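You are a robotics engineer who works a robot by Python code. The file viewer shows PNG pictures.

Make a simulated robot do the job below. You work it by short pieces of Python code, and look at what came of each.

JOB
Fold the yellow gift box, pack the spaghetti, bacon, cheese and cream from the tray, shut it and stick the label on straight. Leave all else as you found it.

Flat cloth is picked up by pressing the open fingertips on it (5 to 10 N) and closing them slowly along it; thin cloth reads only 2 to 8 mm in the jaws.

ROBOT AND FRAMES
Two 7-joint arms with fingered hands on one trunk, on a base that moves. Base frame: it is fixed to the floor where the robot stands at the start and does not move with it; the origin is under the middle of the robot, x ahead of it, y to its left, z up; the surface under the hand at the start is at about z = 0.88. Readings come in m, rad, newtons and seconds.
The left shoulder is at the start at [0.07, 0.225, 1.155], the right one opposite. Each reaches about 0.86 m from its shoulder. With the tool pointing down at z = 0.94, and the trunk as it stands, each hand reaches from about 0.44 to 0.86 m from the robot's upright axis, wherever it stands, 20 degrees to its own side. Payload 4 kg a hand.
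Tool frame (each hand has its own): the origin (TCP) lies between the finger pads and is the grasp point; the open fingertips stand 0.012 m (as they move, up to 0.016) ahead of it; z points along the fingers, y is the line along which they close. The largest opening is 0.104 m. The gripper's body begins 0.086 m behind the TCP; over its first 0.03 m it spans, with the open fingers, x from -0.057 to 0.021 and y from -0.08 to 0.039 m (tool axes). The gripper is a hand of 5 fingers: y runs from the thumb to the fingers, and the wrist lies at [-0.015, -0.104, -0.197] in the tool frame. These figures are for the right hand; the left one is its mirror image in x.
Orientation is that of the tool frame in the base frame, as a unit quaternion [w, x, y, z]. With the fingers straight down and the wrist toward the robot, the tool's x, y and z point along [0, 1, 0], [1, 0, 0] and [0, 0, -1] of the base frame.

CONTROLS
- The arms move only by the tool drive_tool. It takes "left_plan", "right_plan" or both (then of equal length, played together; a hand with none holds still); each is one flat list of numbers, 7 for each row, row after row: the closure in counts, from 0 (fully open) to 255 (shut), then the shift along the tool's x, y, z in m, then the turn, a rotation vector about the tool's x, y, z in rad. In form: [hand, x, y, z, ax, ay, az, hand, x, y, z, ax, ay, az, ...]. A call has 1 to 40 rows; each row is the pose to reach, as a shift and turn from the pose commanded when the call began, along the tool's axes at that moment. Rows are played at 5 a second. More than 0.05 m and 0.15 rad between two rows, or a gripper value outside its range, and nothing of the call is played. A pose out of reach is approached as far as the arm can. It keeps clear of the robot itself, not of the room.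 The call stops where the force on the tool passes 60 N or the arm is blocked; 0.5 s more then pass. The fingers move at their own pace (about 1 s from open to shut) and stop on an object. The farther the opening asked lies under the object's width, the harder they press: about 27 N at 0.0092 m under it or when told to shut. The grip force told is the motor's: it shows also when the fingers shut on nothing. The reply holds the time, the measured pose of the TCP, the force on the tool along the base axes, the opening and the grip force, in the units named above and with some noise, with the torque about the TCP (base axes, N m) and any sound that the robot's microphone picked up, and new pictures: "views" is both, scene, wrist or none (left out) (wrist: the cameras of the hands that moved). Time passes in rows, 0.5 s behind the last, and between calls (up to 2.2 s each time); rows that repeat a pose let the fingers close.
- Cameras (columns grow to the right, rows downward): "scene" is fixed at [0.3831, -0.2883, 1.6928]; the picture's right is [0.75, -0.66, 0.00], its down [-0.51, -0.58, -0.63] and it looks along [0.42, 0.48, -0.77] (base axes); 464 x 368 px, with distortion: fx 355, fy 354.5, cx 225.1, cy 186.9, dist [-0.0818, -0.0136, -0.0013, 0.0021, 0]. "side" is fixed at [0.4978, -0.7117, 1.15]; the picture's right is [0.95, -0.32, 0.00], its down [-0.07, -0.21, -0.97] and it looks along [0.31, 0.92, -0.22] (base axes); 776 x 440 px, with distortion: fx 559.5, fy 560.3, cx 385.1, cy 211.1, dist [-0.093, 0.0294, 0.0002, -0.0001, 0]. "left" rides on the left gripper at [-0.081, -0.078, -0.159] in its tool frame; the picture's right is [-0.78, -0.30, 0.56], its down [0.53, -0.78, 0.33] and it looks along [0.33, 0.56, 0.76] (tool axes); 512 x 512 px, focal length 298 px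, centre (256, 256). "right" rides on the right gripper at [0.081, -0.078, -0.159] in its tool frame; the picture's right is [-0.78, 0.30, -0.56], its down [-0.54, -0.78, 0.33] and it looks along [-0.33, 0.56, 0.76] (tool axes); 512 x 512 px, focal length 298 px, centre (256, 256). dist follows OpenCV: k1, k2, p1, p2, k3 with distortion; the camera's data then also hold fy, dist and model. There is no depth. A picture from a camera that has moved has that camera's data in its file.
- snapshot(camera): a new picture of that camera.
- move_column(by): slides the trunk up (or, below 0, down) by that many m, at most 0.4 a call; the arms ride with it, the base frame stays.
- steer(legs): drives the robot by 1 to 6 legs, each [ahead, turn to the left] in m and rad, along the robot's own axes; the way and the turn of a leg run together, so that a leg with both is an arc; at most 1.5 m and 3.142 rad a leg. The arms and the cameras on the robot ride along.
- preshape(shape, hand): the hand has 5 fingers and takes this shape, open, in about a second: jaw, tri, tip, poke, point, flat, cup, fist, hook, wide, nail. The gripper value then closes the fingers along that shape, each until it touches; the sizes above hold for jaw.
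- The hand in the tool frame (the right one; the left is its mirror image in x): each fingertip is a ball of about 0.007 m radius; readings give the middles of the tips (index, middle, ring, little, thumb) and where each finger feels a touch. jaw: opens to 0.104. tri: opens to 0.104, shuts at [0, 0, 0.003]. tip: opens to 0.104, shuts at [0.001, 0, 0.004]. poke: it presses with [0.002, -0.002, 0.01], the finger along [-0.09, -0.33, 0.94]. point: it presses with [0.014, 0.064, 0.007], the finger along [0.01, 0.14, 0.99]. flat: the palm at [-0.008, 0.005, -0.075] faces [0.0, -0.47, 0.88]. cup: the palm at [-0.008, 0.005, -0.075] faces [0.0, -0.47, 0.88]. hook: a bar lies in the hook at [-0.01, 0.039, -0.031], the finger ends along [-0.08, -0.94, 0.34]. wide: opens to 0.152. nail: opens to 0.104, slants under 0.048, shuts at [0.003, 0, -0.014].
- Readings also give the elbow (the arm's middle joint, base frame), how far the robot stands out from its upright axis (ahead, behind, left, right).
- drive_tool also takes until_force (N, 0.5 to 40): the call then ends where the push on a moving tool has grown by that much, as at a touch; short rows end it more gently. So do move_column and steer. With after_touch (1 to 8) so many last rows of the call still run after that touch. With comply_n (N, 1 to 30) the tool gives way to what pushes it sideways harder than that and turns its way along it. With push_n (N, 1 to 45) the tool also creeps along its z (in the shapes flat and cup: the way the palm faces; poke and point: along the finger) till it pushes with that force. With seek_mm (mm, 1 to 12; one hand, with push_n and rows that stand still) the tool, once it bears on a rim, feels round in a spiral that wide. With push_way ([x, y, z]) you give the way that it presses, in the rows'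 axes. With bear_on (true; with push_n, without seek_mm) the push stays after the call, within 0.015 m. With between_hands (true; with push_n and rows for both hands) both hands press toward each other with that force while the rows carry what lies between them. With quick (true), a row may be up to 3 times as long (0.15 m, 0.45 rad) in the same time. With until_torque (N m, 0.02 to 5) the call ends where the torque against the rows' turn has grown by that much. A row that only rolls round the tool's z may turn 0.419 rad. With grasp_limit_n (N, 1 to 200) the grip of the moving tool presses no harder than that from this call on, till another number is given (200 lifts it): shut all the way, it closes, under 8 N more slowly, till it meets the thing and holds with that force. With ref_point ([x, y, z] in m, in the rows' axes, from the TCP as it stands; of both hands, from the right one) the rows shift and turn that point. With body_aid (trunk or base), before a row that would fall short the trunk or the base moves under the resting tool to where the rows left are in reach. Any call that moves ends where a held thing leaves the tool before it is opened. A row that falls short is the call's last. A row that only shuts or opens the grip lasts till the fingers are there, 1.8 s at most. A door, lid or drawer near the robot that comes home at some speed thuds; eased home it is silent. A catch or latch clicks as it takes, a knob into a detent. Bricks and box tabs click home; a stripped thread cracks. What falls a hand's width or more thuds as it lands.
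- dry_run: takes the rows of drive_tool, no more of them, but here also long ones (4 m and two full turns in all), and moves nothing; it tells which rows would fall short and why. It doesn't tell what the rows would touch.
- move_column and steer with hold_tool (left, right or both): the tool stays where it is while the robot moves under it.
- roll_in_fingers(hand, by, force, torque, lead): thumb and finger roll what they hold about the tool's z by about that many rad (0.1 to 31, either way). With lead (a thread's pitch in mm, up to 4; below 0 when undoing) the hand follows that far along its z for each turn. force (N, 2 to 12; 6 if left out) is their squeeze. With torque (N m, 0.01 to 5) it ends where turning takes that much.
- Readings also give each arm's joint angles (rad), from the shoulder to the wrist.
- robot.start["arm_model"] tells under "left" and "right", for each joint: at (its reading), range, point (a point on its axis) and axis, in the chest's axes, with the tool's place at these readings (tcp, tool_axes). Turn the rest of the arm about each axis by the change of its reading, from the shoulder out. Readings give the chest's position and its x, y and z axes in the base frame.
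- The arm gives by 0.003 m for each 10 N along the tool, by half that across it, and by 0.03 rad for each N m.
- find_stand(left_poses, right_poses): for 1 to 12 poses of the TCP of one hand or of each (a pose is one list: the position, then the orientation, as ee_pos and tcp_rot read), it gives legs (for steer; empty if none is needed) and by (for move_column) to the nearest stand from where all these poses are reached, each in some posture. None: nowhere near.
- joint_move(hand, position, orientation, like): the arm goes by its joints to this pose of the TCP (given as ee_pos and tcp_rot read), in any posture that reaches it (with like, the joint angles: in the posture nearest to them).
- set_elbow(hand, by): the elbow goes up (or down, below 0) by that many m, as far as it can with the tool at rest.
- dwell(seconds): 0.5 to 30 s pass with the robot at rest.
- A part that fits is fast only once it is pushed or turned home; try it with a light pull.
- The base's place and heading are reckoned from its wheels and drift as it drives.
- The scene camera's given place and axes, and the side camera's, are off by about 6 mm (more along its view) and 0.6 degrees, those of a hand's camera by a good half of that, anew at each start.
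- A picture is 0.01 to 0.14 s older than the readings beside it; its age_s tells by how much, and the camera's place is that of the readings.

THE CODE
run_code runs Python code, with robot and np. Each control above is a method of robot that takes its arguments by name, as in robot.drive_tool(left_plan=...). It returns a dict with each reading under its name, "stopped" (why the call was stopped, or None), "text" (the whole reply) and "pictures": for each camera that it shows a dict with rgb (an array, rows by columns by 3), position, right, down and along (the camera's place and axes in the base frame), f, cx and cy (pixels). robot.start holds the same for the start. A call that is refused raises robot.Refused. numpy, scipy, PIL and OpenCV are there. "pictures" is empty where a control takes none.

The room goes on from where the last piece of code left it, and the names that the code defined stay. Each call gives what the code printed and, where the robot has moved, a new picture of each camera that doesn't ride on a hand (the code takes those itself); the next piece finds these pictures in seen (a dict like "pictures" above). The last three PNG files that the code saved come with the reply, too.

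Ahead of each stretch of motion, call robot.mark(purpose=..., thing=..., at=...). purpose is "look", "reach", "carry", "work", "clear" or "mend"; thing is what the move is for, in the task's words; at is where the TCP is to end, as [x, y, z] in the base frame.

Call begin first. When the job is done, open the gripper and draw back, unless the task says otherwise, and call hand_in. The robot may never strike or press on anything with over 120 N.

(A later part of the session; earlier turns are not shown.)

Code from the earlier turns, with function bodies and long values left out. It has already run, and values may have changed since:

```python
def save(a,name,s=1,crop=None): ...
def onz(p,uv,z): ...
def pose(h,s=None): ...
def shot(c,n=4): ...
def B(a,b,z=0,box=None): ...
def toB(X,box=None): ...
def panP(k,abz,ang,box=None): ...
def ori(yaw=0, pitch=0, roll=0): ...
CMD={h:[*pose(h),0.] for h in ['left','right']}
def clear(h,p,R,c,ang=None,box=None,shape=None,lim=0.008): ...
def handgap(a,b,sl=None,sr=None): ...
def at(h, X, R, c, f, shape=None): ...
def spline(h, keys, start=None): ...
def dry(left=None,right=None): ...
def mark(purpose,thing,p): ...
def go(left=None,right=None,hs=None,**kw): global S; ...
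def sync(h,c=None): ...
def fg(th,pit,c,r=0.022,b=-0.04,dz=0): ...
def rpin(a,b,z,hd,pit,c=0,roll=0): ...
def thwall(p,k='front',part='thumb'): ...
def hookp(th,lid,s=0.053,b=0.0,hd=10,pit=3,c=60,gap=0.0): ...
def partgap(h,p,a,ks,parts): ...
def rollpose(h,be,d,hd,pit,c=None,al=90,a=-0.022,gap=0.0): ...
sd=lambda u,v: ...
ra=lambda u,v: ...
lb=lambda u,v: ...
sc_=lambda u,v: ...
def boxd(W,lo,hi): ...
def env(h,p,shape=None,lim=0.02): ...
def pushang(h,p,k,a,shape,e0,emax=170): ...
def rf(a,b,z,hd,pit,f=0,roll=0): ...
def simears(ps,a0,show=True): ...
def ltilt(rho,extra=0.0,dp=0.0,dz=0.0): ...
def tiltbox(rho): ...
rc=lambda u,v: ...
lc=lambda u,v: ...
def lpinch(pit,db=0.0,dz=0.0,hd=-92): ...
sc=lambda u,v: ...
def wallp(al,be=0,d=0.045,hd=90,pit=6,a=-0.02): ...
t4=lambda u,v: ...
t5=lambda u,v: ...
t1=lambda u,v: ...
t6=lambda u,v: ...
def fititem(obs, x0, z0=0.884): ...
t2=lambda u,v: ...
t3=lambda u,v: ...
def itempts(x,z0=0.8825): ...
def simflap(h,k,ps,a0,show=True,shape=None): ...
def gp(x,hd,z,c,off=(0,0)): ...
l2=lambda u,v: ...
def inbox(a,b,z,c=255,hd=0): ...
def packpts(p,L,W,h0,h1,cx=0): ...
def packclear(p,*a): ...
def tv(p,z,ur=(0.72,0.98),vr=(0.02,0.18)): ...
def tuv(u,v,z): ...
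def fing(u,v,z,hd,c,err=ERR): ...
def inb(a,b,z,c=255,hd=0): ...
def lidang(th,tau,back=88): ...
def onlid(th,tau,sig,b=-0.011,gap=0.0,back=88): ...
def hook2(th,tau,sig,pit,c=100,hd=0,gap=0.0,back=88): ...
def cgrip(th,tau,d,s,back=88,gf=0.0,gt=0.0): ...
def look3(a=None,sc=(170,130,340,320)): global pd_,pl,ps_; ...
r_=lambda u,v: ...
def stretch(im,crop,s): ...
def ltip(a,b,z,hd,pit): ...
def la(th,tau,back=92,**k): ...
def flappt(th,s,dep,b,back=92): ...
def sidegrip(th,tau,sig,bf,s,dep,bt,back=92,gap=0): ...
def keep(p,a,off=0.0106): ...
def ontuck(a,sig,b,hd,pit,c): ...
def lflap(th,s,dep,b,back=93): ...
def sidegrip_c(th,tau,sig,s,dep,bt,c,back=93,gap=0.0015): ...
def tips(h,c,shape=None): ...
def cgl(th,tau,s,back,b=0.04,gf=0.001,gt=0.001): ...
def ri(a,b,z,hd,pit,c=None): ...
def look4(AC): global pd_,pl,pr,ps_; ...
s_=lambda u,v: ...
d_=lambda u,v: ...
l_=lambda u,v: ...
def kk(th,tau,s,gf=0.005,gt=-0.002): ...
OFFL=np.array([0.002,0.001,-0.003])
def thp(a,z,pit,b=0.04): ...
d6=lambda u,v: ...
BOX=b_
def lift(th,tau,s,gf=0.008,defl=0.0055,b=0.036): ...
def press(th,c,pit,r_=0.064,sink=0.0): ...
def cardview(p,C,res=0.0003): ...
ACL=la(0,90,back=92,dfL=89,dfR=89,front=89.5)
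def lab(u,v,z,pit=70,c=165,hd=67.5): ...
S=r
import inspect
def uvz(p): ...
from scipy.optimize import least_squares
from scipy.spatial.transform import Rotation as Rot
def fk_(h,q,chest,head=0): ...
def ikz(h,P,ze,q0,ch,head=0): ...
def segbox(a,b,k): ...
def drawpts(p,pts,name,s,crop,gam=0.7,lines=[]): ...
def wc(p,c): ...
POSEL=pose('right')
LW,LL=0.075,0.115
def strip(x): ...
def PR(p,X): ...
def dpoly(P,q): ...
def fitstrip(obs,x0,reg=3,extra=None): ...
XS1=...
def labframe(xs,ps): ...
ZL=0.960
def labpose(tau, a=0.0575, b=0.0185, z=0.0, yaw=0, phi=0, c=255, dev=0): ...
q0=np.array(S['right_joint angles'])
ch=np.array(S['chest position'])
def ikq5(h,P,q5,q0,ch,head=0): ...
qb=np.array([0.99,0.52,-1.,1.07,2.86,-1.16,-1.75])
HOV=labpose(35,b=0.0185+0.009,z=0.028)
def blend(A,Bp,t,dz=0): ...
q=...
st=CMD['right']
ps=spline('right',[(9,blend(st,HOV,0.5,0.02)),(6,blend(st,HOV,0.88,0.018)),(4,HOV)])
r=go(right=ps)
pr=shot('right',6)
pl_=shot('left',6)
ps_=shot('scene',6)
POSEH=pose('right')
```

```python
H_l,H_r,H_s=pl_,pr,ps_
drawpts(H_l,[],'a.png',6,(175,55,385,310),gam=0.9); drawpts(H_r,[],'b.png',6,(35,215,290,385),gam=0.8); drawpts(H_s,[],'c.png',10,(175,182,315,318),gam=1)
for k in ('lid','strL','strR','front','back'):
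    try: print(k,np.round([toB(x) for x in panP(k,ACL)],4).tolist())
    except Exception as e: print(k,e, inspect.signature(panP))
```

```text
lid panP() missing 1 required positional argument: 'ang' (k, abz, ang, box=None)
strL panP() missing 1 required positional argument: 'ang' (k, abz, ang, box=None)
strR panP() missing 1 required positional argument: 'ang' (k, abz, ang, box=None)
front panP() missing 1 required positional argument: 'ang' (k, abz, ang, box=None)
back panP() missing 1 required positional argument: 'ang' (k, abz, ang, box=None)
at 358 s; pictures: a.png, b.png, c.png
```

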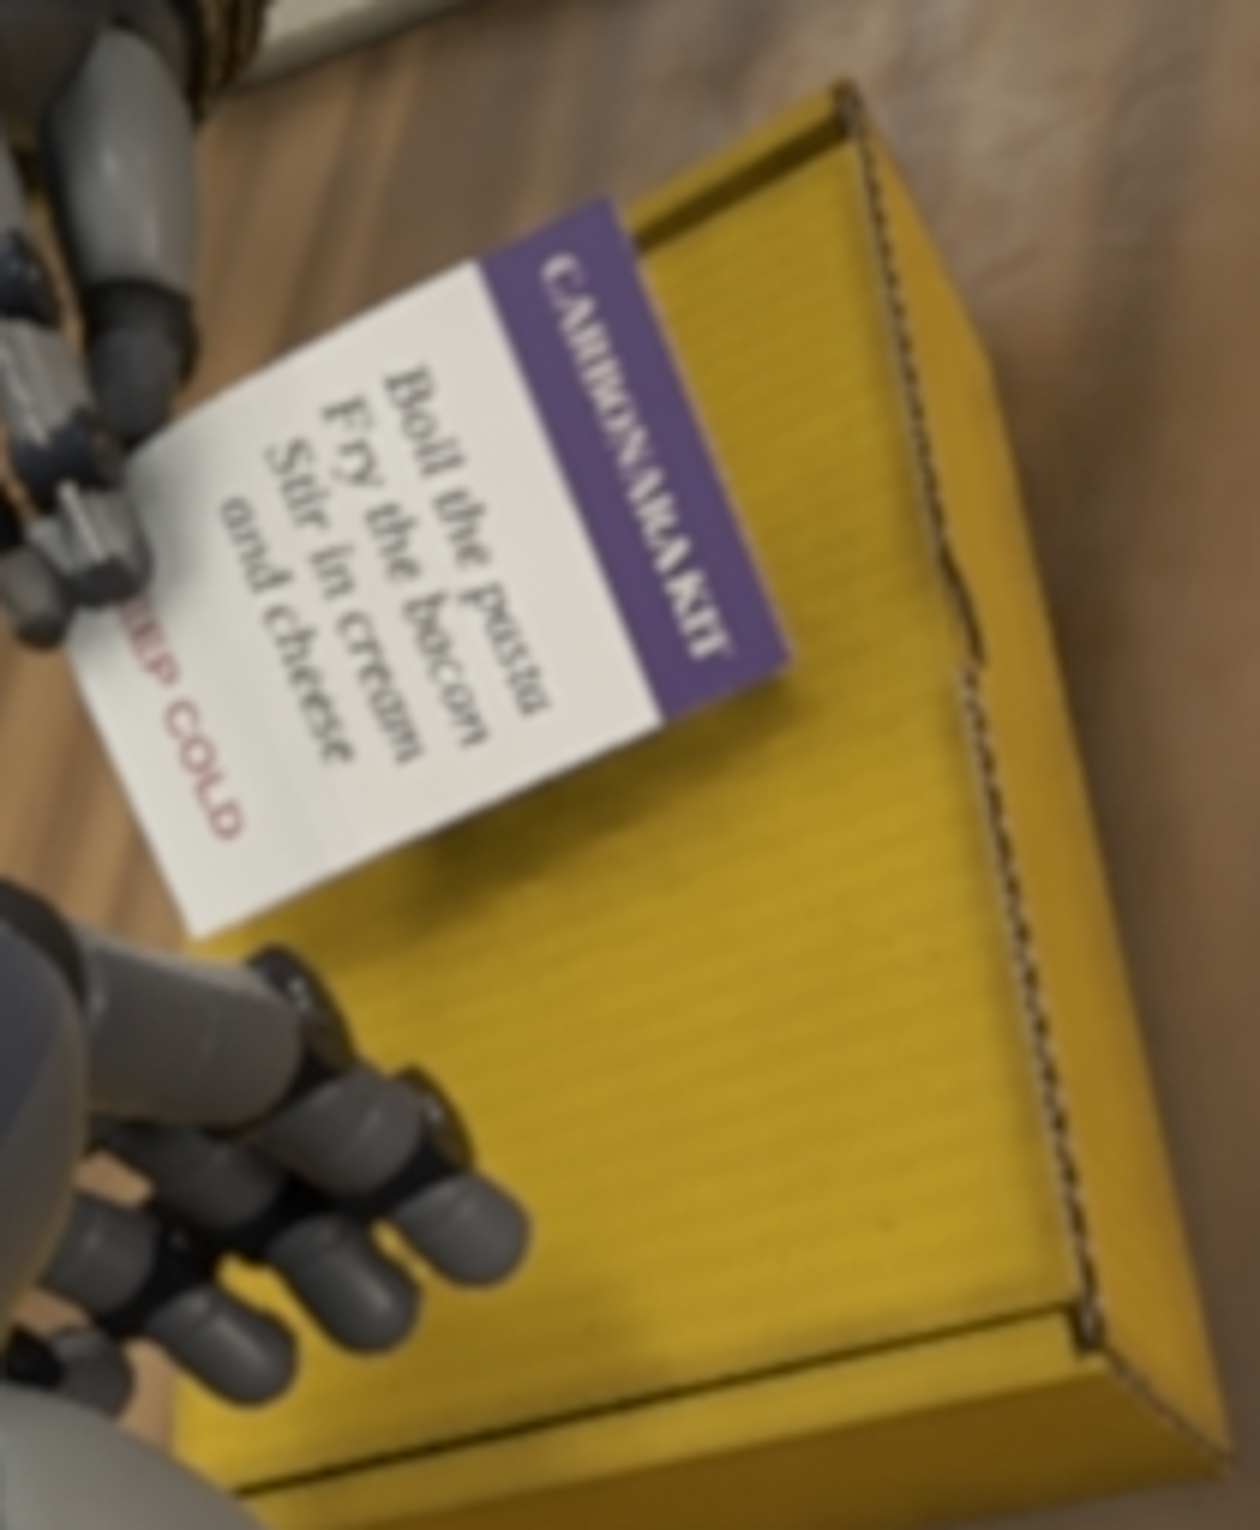

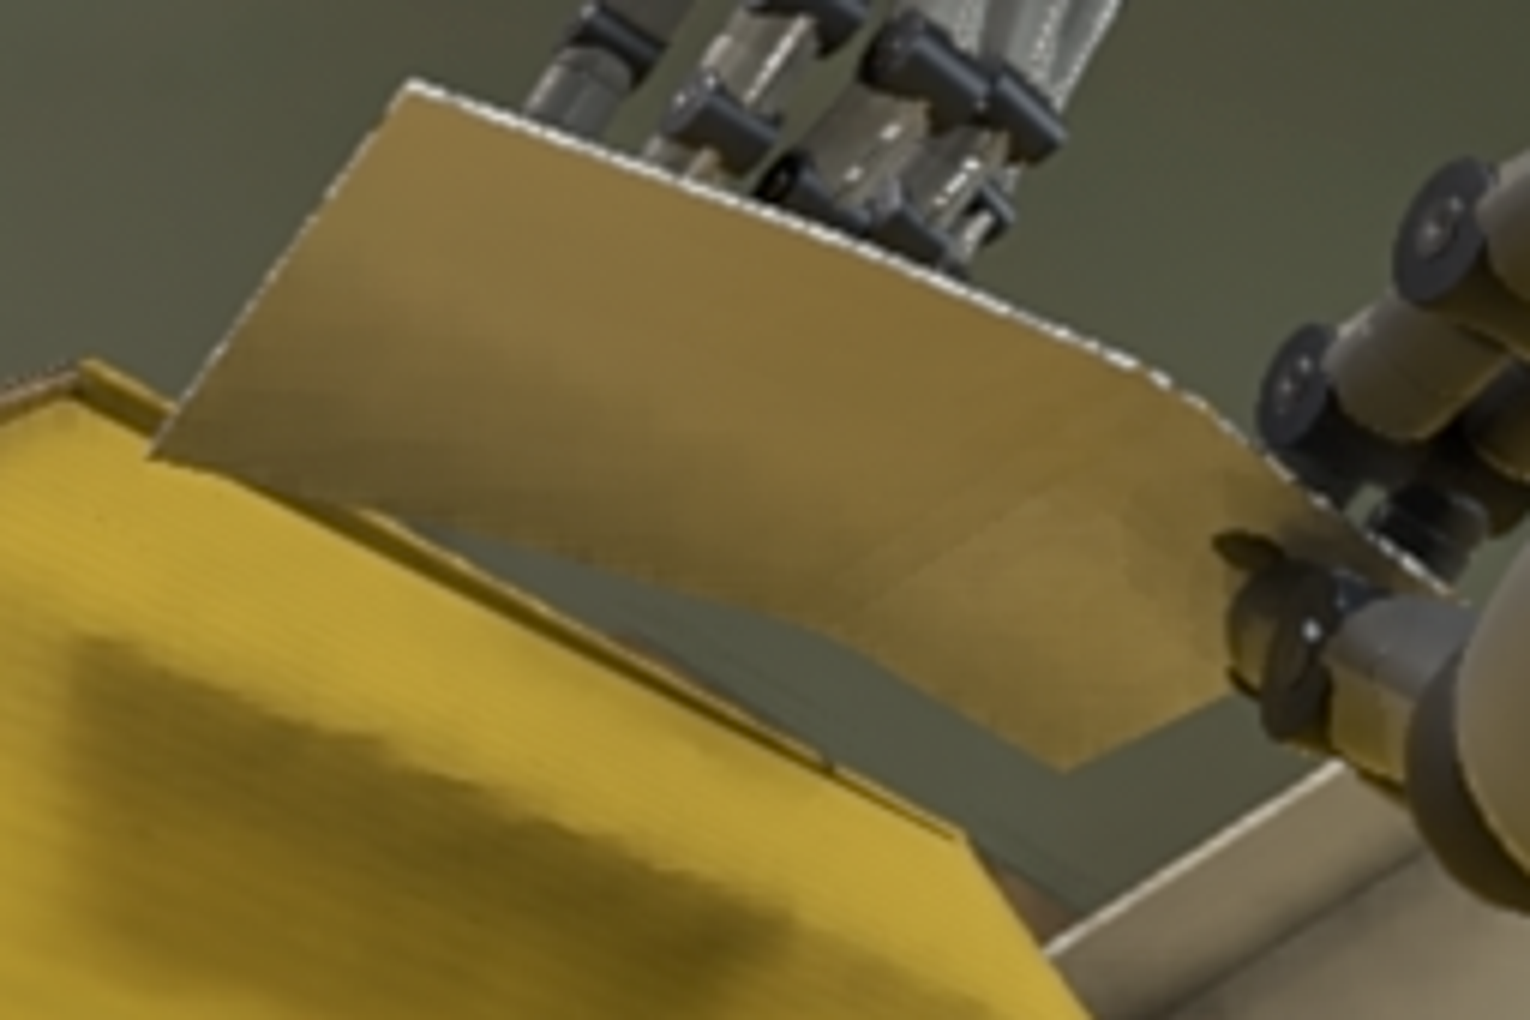

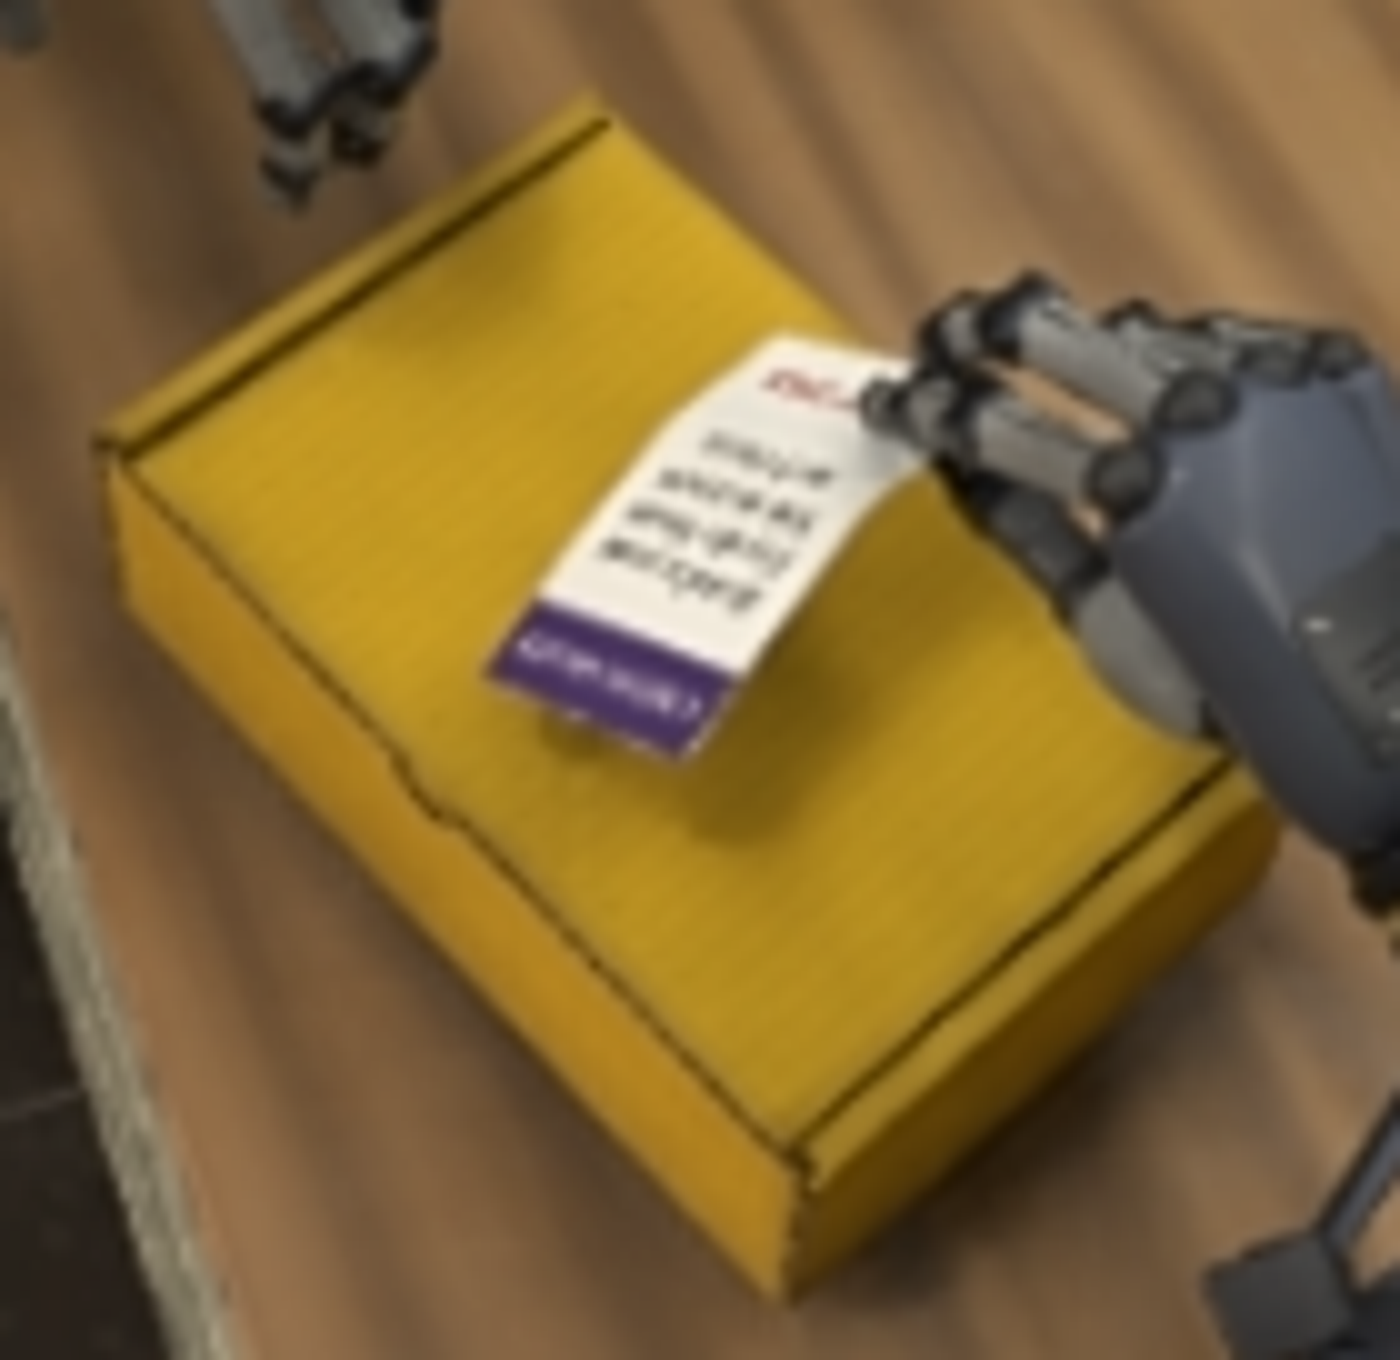

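```python
oLc=dict(hR=(610,193),hL=(796,662),fL=(194,941),R=[(473,259),(300,352),(140,450)],L=[(662,724),(500,798),(350,866)],F=[(66,655),(130,797)])
oRc=dict(hR=(409,84),hL=(147,458),fL=(1065,773),R=[(600,150),(850,243),(1000,305),(1125,360),(1210,415),(1320,500),(1420,572)],L=[(400,516),(600,570),(780,618),(880,665),(960,712)],F=[(1225,696)])
oSc=dict(hR=(685,765),hL=(481,680),fL=(778,332),L=[(540,597),(620,480),(690,405)],R=[(745,675),(850,530)],F=[(910,362)])
p,R=POSEH; x0=XS1.copy(); Rl=R@POSEL[1].T@Rot.from_rotvec(XS1[3:6]).as_matrix()
x0[:3]=p+R@POSEL[1].T@(XS1[:3]-POSEL[0]); x0[3:6]=Rot.from_matrix(Rl).as_rotvec()
OL=(H_l,6,(175,55),1,oLc); OR_=(H_r,6,(35,215),1,oRc); OS=(H_s,10,(175,182),1,oSc)
def rep(xs):
    Rr,Ll=strip(xs); Y=BOX['R'].T@(Rr[0]-Ll[0])/LW
    print('  bend',np.round(np.degrees(xs[6:]),0),'tau %.1f yaw of Y %.2f'%(np.degrees(np.arcsin(Y[2])),np.degrees(np.arctan2(Y[0],-Y[1]))))
    print('  ',{k:np.round(toB(X),4).tolist() for k,X in dict(fR=Rr[0],fL=Ll[0],mL=Ll[3],hR=Rr[-1],hL=Ll[-1]).items()})
for nm,obs in (('l',[OL]),('r',[OR_]),('l+s',[OL,OS]),('l+r',[OL,OR_]),('all',[OL,OR_,OS])):
    xs,res=fitstrip(obs,x0,reg=6); print(nm,'rms %.2f'%np.sqrt(np.mean(res[:-9]**2))); rep(xs)
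XH=xs
# lid edges as seen by each camera
cv=lambda q,s,c: np.array(q)/s-0.5+np.array(c)
def lin(p,s,c,qs,z):
    W=np.array([toB(onz(p,cv(q,s,c),z)) for q in qs]); d=W[-1]-W[0]; return np.round(W[:,:2],4).tolist(),round(np.degrees(np.arctan2(d[1],d[0])),2)
print('L left seam',lin(H_l,6,(175,55),[(1068,1306),(240,1493)],0.960))
print('L front',lin(H_l,6,(175,55),[(858,130),(1088,1320)],0.960))
print('S left seam',lin(H_s,10,(175,182),[(125,455),(606,123)],0.960))
print('S right seam',lin(H_s,10,(175,182),[(797,1140),(1228,768)],0.960))
print('S front',lin(H_s,10,(175,182),[(790,1152),(128,470)],0.960))
```

```text
l rms 0.14
  bend [1. 2. 3. 3. 4. 3. 3. 3. 1.] tau 37.2 yaw of Y 1.53
   {'fR': [0.0555, -0.0401, 0.1504], 'fL': [0.0539, 0.0196, 0.105], 'mL': [0.0195, 0.0189, 0.1052], 'hR': [-0.0565, -0.054, 0.136], 'hL': [-0.0581, 0.0057, 0.0906]}
r rms 0.59
  bend [-3.  1.  6.  8.  4. -2.  3. -1.  3.] tau 35.8 yaw of Y 1.90
   {'fR': [0.0578, -0.0329, 0.1509], 'fL': [0.0558, 0.0279, 0.107], 'mL': [0.0213, 0.0271, 0.1076], 'hR': [-0.054, -0.0478, 0.1355], 'hL': [-0.056, 0.013, 0.0915]}
l+s rms 0.38
  bend [2. 4. 5. 5. 4. 3. 3. 1. 1.] tau 34.8 yaw of Y 2.65
   {'fR': [0.0547, -0.0387, 0.1504], 'fL': [0.0518, 0.0228, 0.1076], 'mL': [0.0174, 0.0223, 0.1093], 'hR': [-0.0566, -0.0544, 0.1353], 'hL': [-0.0594, 0.0071, 0.0925]}
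l+r rms 1.17
  bend [-7.  0.  8.  7. 10. -8.  5. -4.  7.] tau 34.6 yaw of Y 2.93
   {'fR': [0.0573, -0.0392, 0.1501], 'fL': [0.0541, 0.0224, 0.1075], 'mL': [0.0197, 0.0213, 0.1084], 'hR': [-0.0542, -0.0553, 0.1351], 'hL': [-0.0573, 0.0063, 0.0924]}
all rms 1.10
  bend [-5. -0.  8.  6. 12. -9.  4. -2.  6.] tau 34.7 yaw of Y 2.94
   {'fR': [0.0571, -0.0389, 0.15], 'fL': [0.054, 0.0227, 0.1073], 'mL': [0.0195, 0.0218, 0.1085], 'hR': [-0.0543, -0.0549, 0.1351], 'hL': [-0.0575, 0.0067, 0.0924]}
L left seam ([[-0.0768, 0.1149], [0.0672, 0.1127]], np.float64(-0.88))
L front ([[-0.0817, -0.1134], [-0.079, 0.1174]], np.float64(89.32))
S left seam ([[-0.0794, 0.1165], [0.079, 0.1155]], np.float64(-0.38))
S right seam ([[-0.0783, -0.1159], [0.0591, -0.1179]], np.float64(-0.82))
S front ([[-0.0814, -0.1169], [-0.0815, 0.1126]], np.float64(90.04))
at 358 s; pictures: none, as the robot has not moved
```

```python
oL,RLt=labframe(XH,POSEH); print(RLt.T@(-oL))
OFFR=POSEH[0]-CMD['right'][0]; ROFF=CMD['right'][1]@POSEH[1].T
def labcmd(tau,b=0.0185,z=0,dev=0,c=255,a=0.0565):
    P=labpose(tau,a=a,b=b,z=z,yaw=-0.4,dev=dev,c=c); return [P[0]-OFFR,ROFF@P[1],c]
K1=labcmd(34.7,b=0.0185+0.0095,z=0.015); K2=labcmd(34.7,b=0.0185,z=0.0); K3=labcmd(30,dev=5,z=-0.0005)
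psr=spline('right',[(4,K1),(4,K2),(2,K3)])
for p in psr: print(np.round(toB(p[0]),4),clear('right',p[0],p[1],255,ang=ACL,lim=0.015))
RLp=ori(-88,-4)
def lpin(a,b,z,R=None,c=146):
    X=B(a,b,0); X[2]=ZL+z; P=at('left',X,RLp if R is None else R,c,0); return P
print(lpin(-0.035,0.011,0.0125)); print(OFFL)
LH=lpin(-0.038,0.022,0.040)
psl=spline('left',[(10,LH)])
print(handgap(LH,K3),handgap(lpin(-0.035,0.011,0.0125),K3))
dry(left=psl,right=psr)
dry(left=spline('left',[(8,lpin(-0.035,0.011,0.007)),(6,lpin(0.04,-0.04,0.007))]))
```

```text
[ 0.0125827   0.0628483  -0.00038264]
[ 0.046  -0.0311  0.1393] []
[ 0.0458 -0.0292  0.1354] []
[ 0.0456 -0.0276  0.1309] []
[ 0.0456 -0.0269  0.1267] []
[ 0.0456 -0.028   0.1228] []
[ 0.0456 -0.0308  0.1188] []
[ 0.0456 -0.0339  0.115 ] ['lid-thumb 15']
[ 0.0456 -0.0364  0.1117] ['lid-thumb 12']
[ 0.0456 -0.038   0.1089] ['lid-thumb 9']
[ 0.0456 -0.039   0.1071] ['lid-thumb 7', 'dfR-thumb 15']
(array([0.67572692, 0.04830738, 0.97861186]), array([[ 0.99939083,  0.03481448, -0.00243447],
       [ 0.0348995 , -0.99695636,  0.06971398],
       [ 0.        , -0.06975647, -0.99756405]]), 146)
[ 0.002  0.001 -0.003]
(np.float64(0.052), 'f3', 'f0') (np.float64(0.033), 'f3', 'f0')
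every row is in reach
left fingertips at the last pose, as now bent (base frame): [[0.666, 0.021, 1.001], [0.683, 0.02, 1.001], [0.699, 0.02, 1.005], [0.715, 0.018, 1.017], [0.67, 0.099, 1.008]]
right fingertips at the last pose, as now bent (base frame): [[0.743, -0.034, 0.993], [0.76, -0.036, 0.995], [0.771, -0.103, 1.015], [0.782, -0.108, 1.017], [0.752, -0.04, 0.985]]
every row is in reach
left fingertips at the last pose, as now bent (base frame): [[0.744, -0.041, 0.968], [0.761, -0.042, 0.968], [0.777, -0.041, 0.972], [0.793, -0.044, 0.983], [0.748, 0.038, 0.974]]
at 358 s; pictures: scene, side
```

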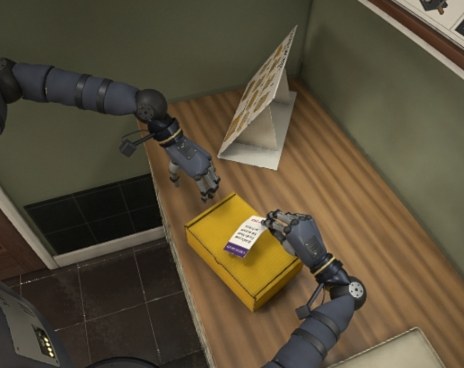

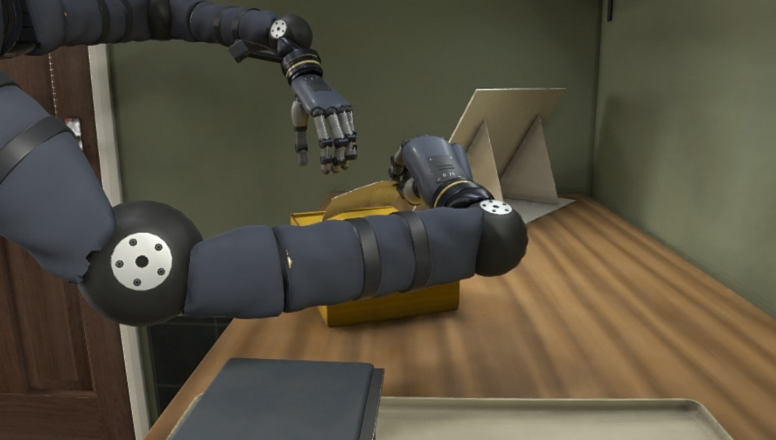

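```python
RLp=ori(-78,-4)
def loff(P): return [P[0]+OFFL,P[1],P[2]]
PINP=lpin(-0.046,0.010,0.0135); print(handgap(PINP,K3))
LH=loff(lpin(-0.046,0.020,0.038))
psl=spline('left',[(10,LH)])
print(min(handgap(a,b)[0] for a,b in zip(psl,psr)))
mark('carry','label',K3[0])
r=go(left=psl,right=psr)
print(r['stopped'],S['right_elbow'],S['right_fingertips'])
pr=shot('right',6); pl_=shot('left',6); ps_=shot('scene',6); POSEK=pose('right')
save(pl_['rgb'],'a.png',2); drawpts(pr,[],'b.png',6,(35,215,290,385),gam=0.8); drawpts(ps_,[],'c.png',10,(175,182,315,318),gam=1)
```

```text
(np.float64(0.045), 'f2', 'f0')
0.059
left err mm [-0.4 -1.1 -0. ] rad 0.005
right err mm [-1.4  0.4  2.5] rad 0.009
time: 360.2
left_ee_pos: [0.6594, 0.0574, 1.0011]
left_ft_force: [0.1, 0.3, 0.5]
left_finger_gap: 0.0641
left_grasp_force: 0.2
left_joint angles: [1.71, 0.627, -1.902, 1.73, 1.873, -0.763, -0.405]
right_ee_pos: [0.7503, -0.0403, 0.9916]
right_ft_force: [0.2, -0.1, 0.5]
right_finger_gap: 0.0002
right_grasp_force: 12.0
right_touch: [[0.0089, -0.0003, 0.003], [-0.0081, -0.0004, 0.0029], -, -, [-0.0002, -0.0016, 0.0029]]
right_joint angles: [0.716, 0.183, -0.286, 0.81, 2.147, -1.473, -1.751]
left joints allow a turn about the tool's z of: [2.618, -3.142]
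right joints allow a turn about the tool's z of: [1.222, -0.524]
robot x, y, heading: [0.1511, 0.0011, -0.002]
chest position: [0.1497, 0.0006, 1.2511]
None [0.4442, -0.2805, 1.0204] [[0.0084, 0.0037, 0.0033], [-0.0074, 0.0041, 0.0031], [-0.0252, -0.0048, -0.0658], [-0.0373, -0.0047, -0.0695], [-0.0002, -0.0055, 0.0019]]
at 360 s; pictures: scene, side, a.png, b.png, c.png
```

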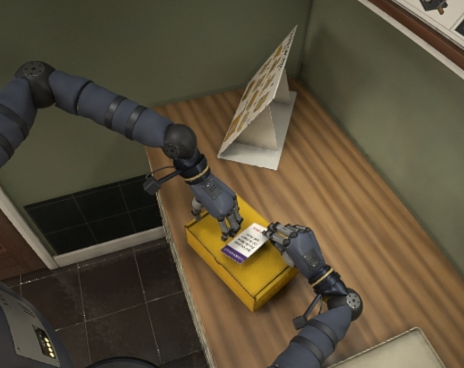

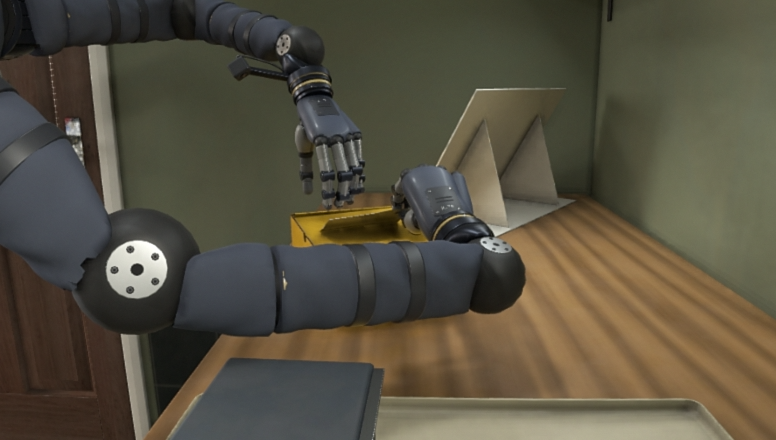

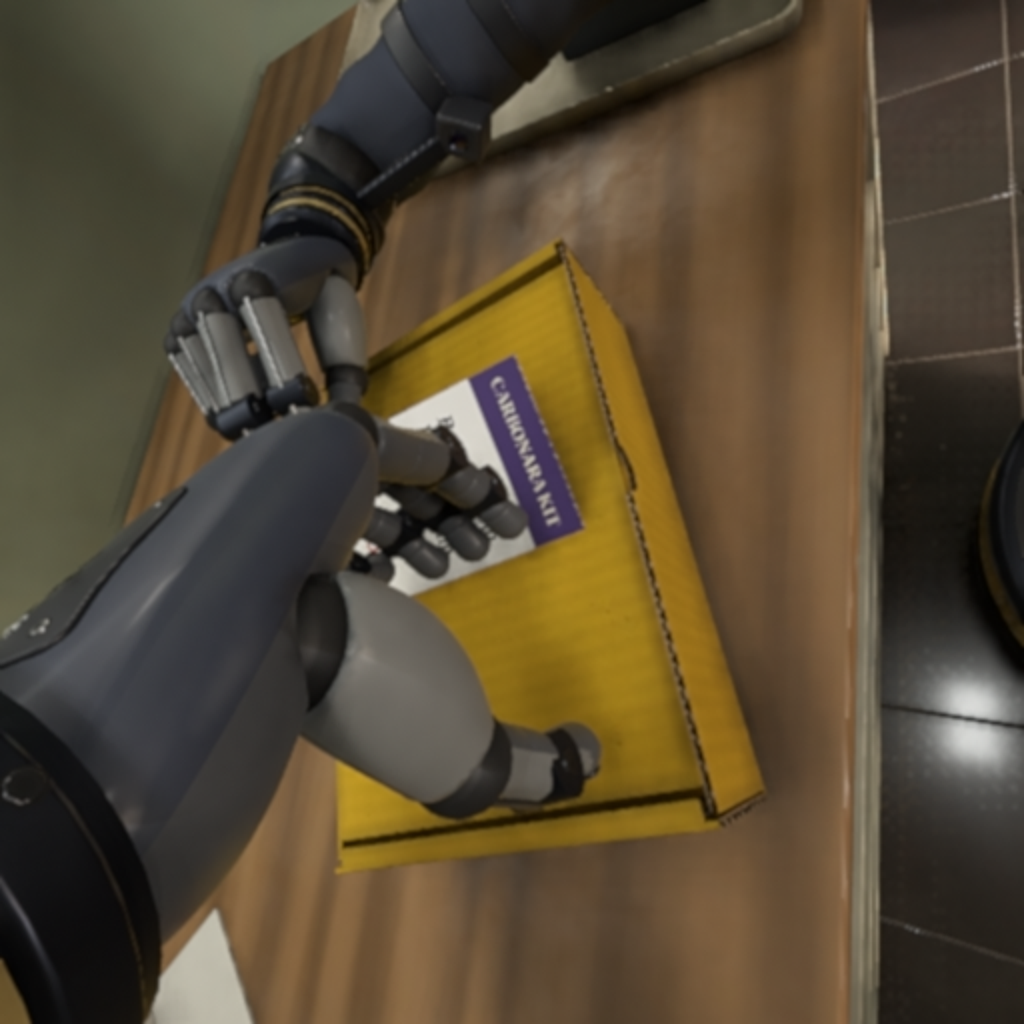

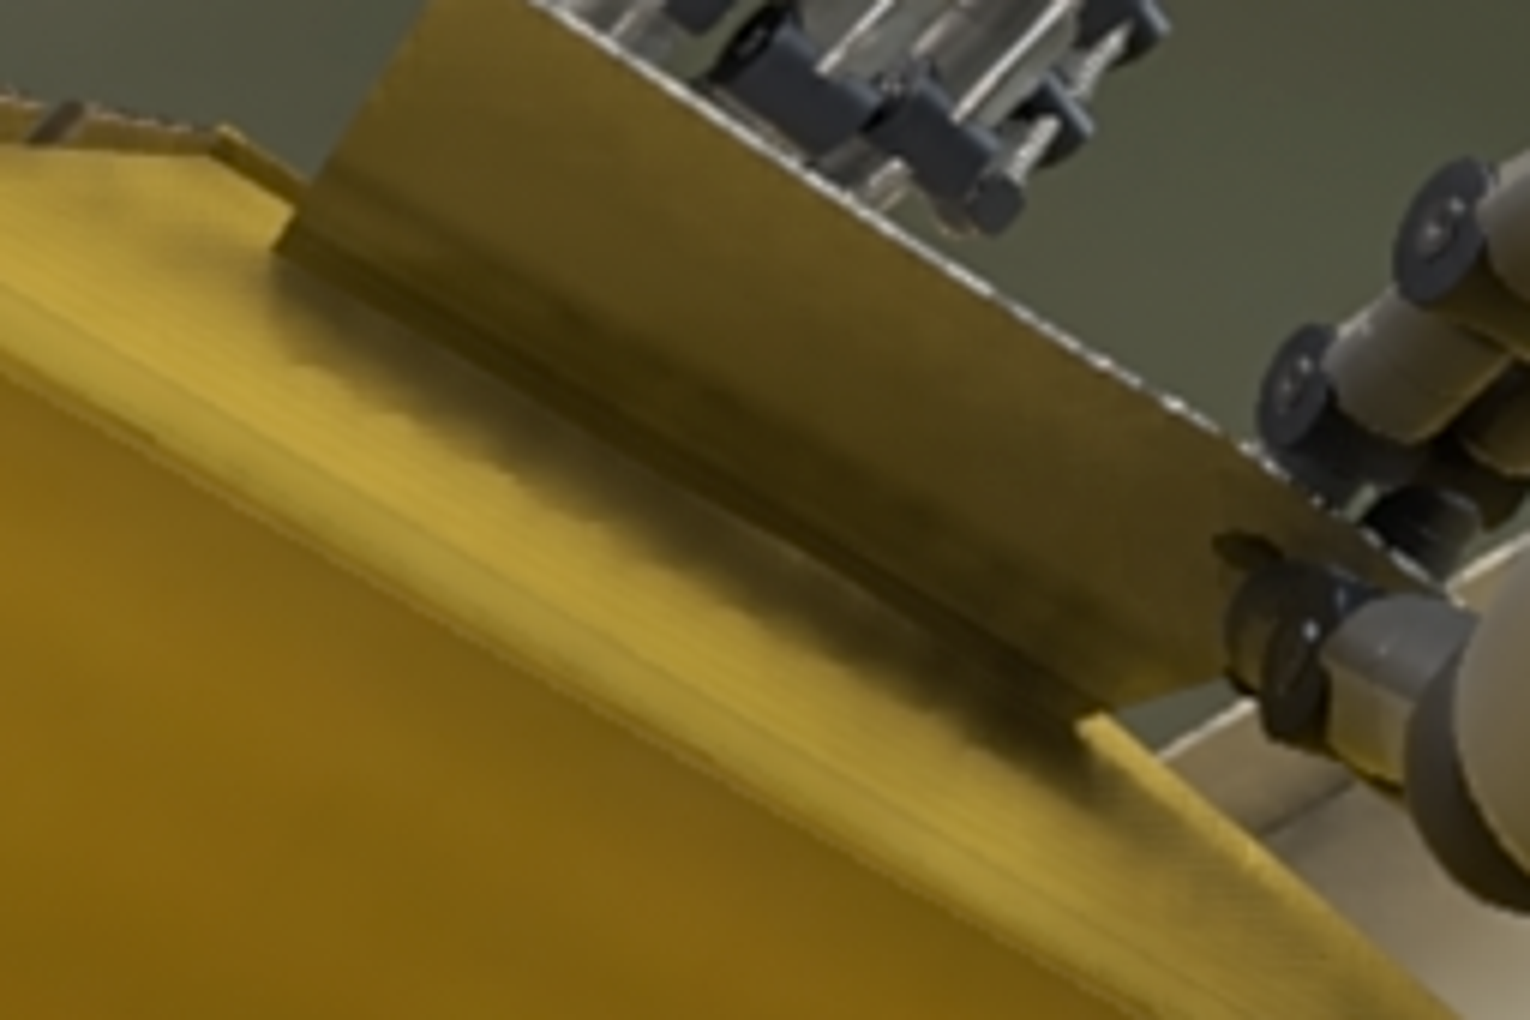

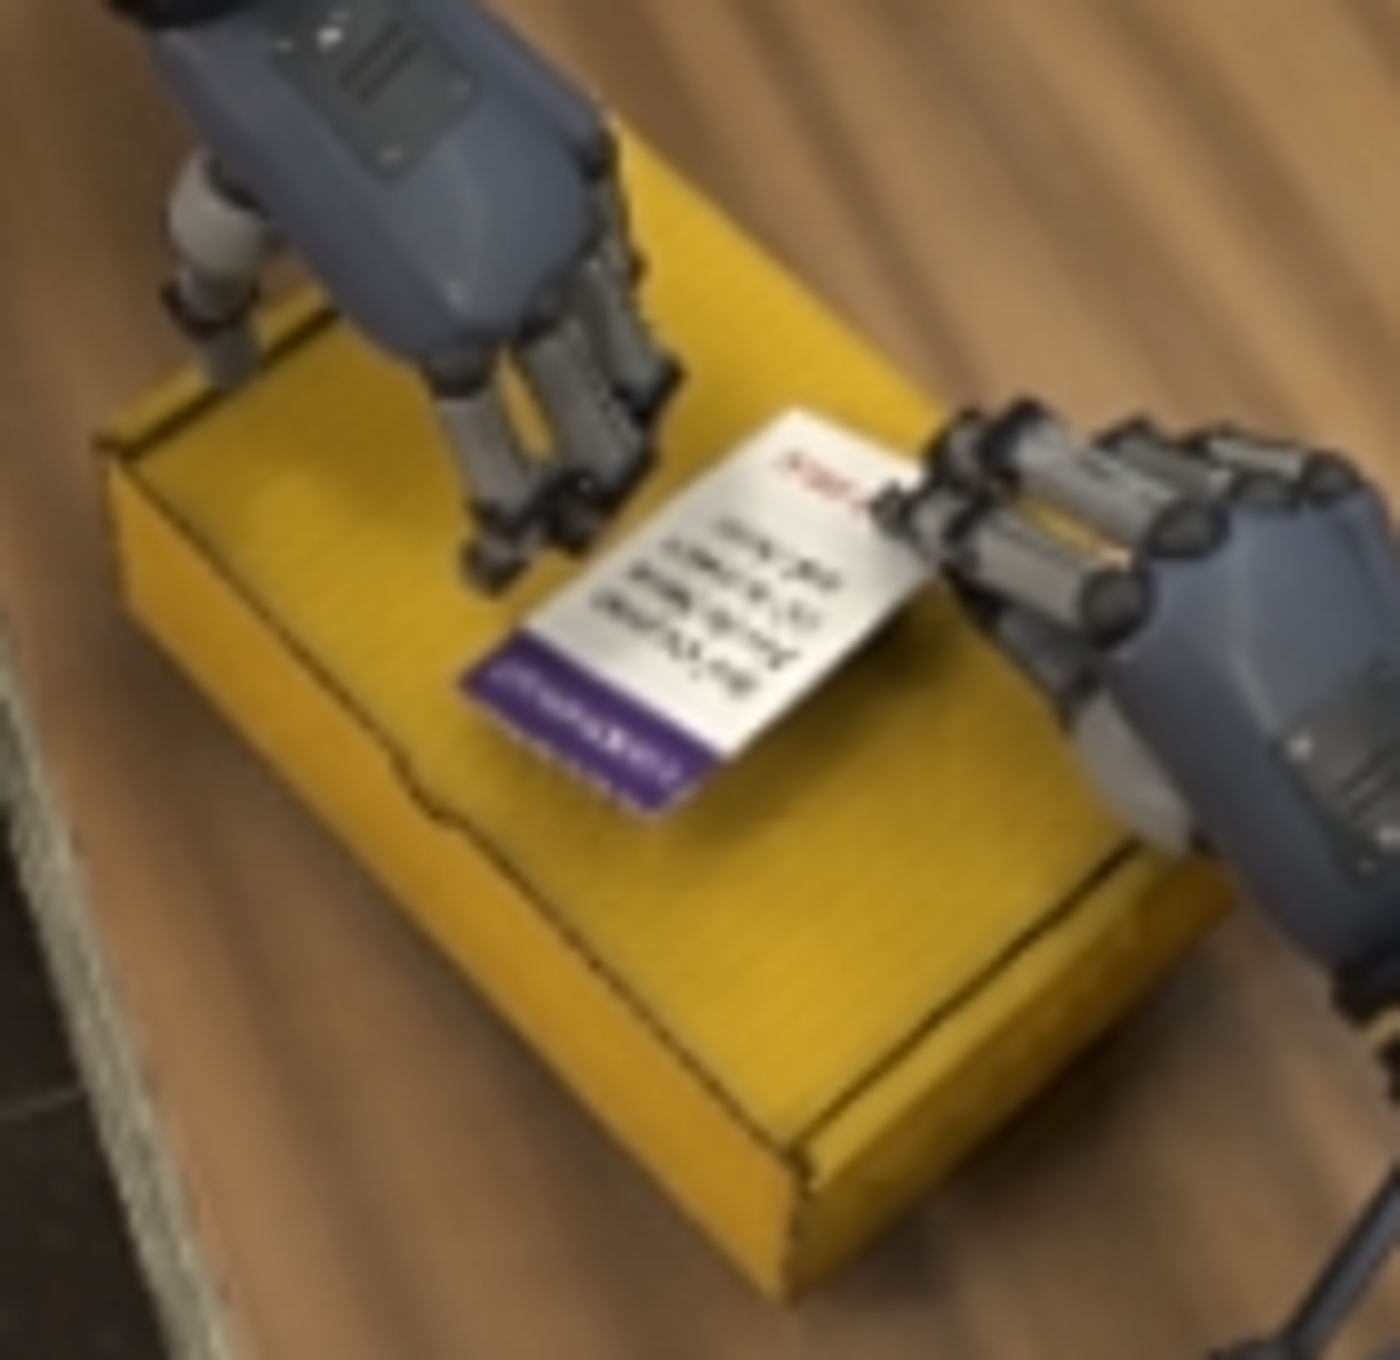

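```python
K_l,K_r,K_s=pl_,pr,ps_
drawpts(K_l,[],'a.png',8,(165,165,325,310),gam=0.9); drawpts(K_r,[],'b.png',6,(35,190,290,360),gam=0.7); drawpts(K_l,[],'c.png',4,(155,110,400,450),gam=0.9)
```

```text
at 360 s; pictures: a.png, b.png, c.png
```

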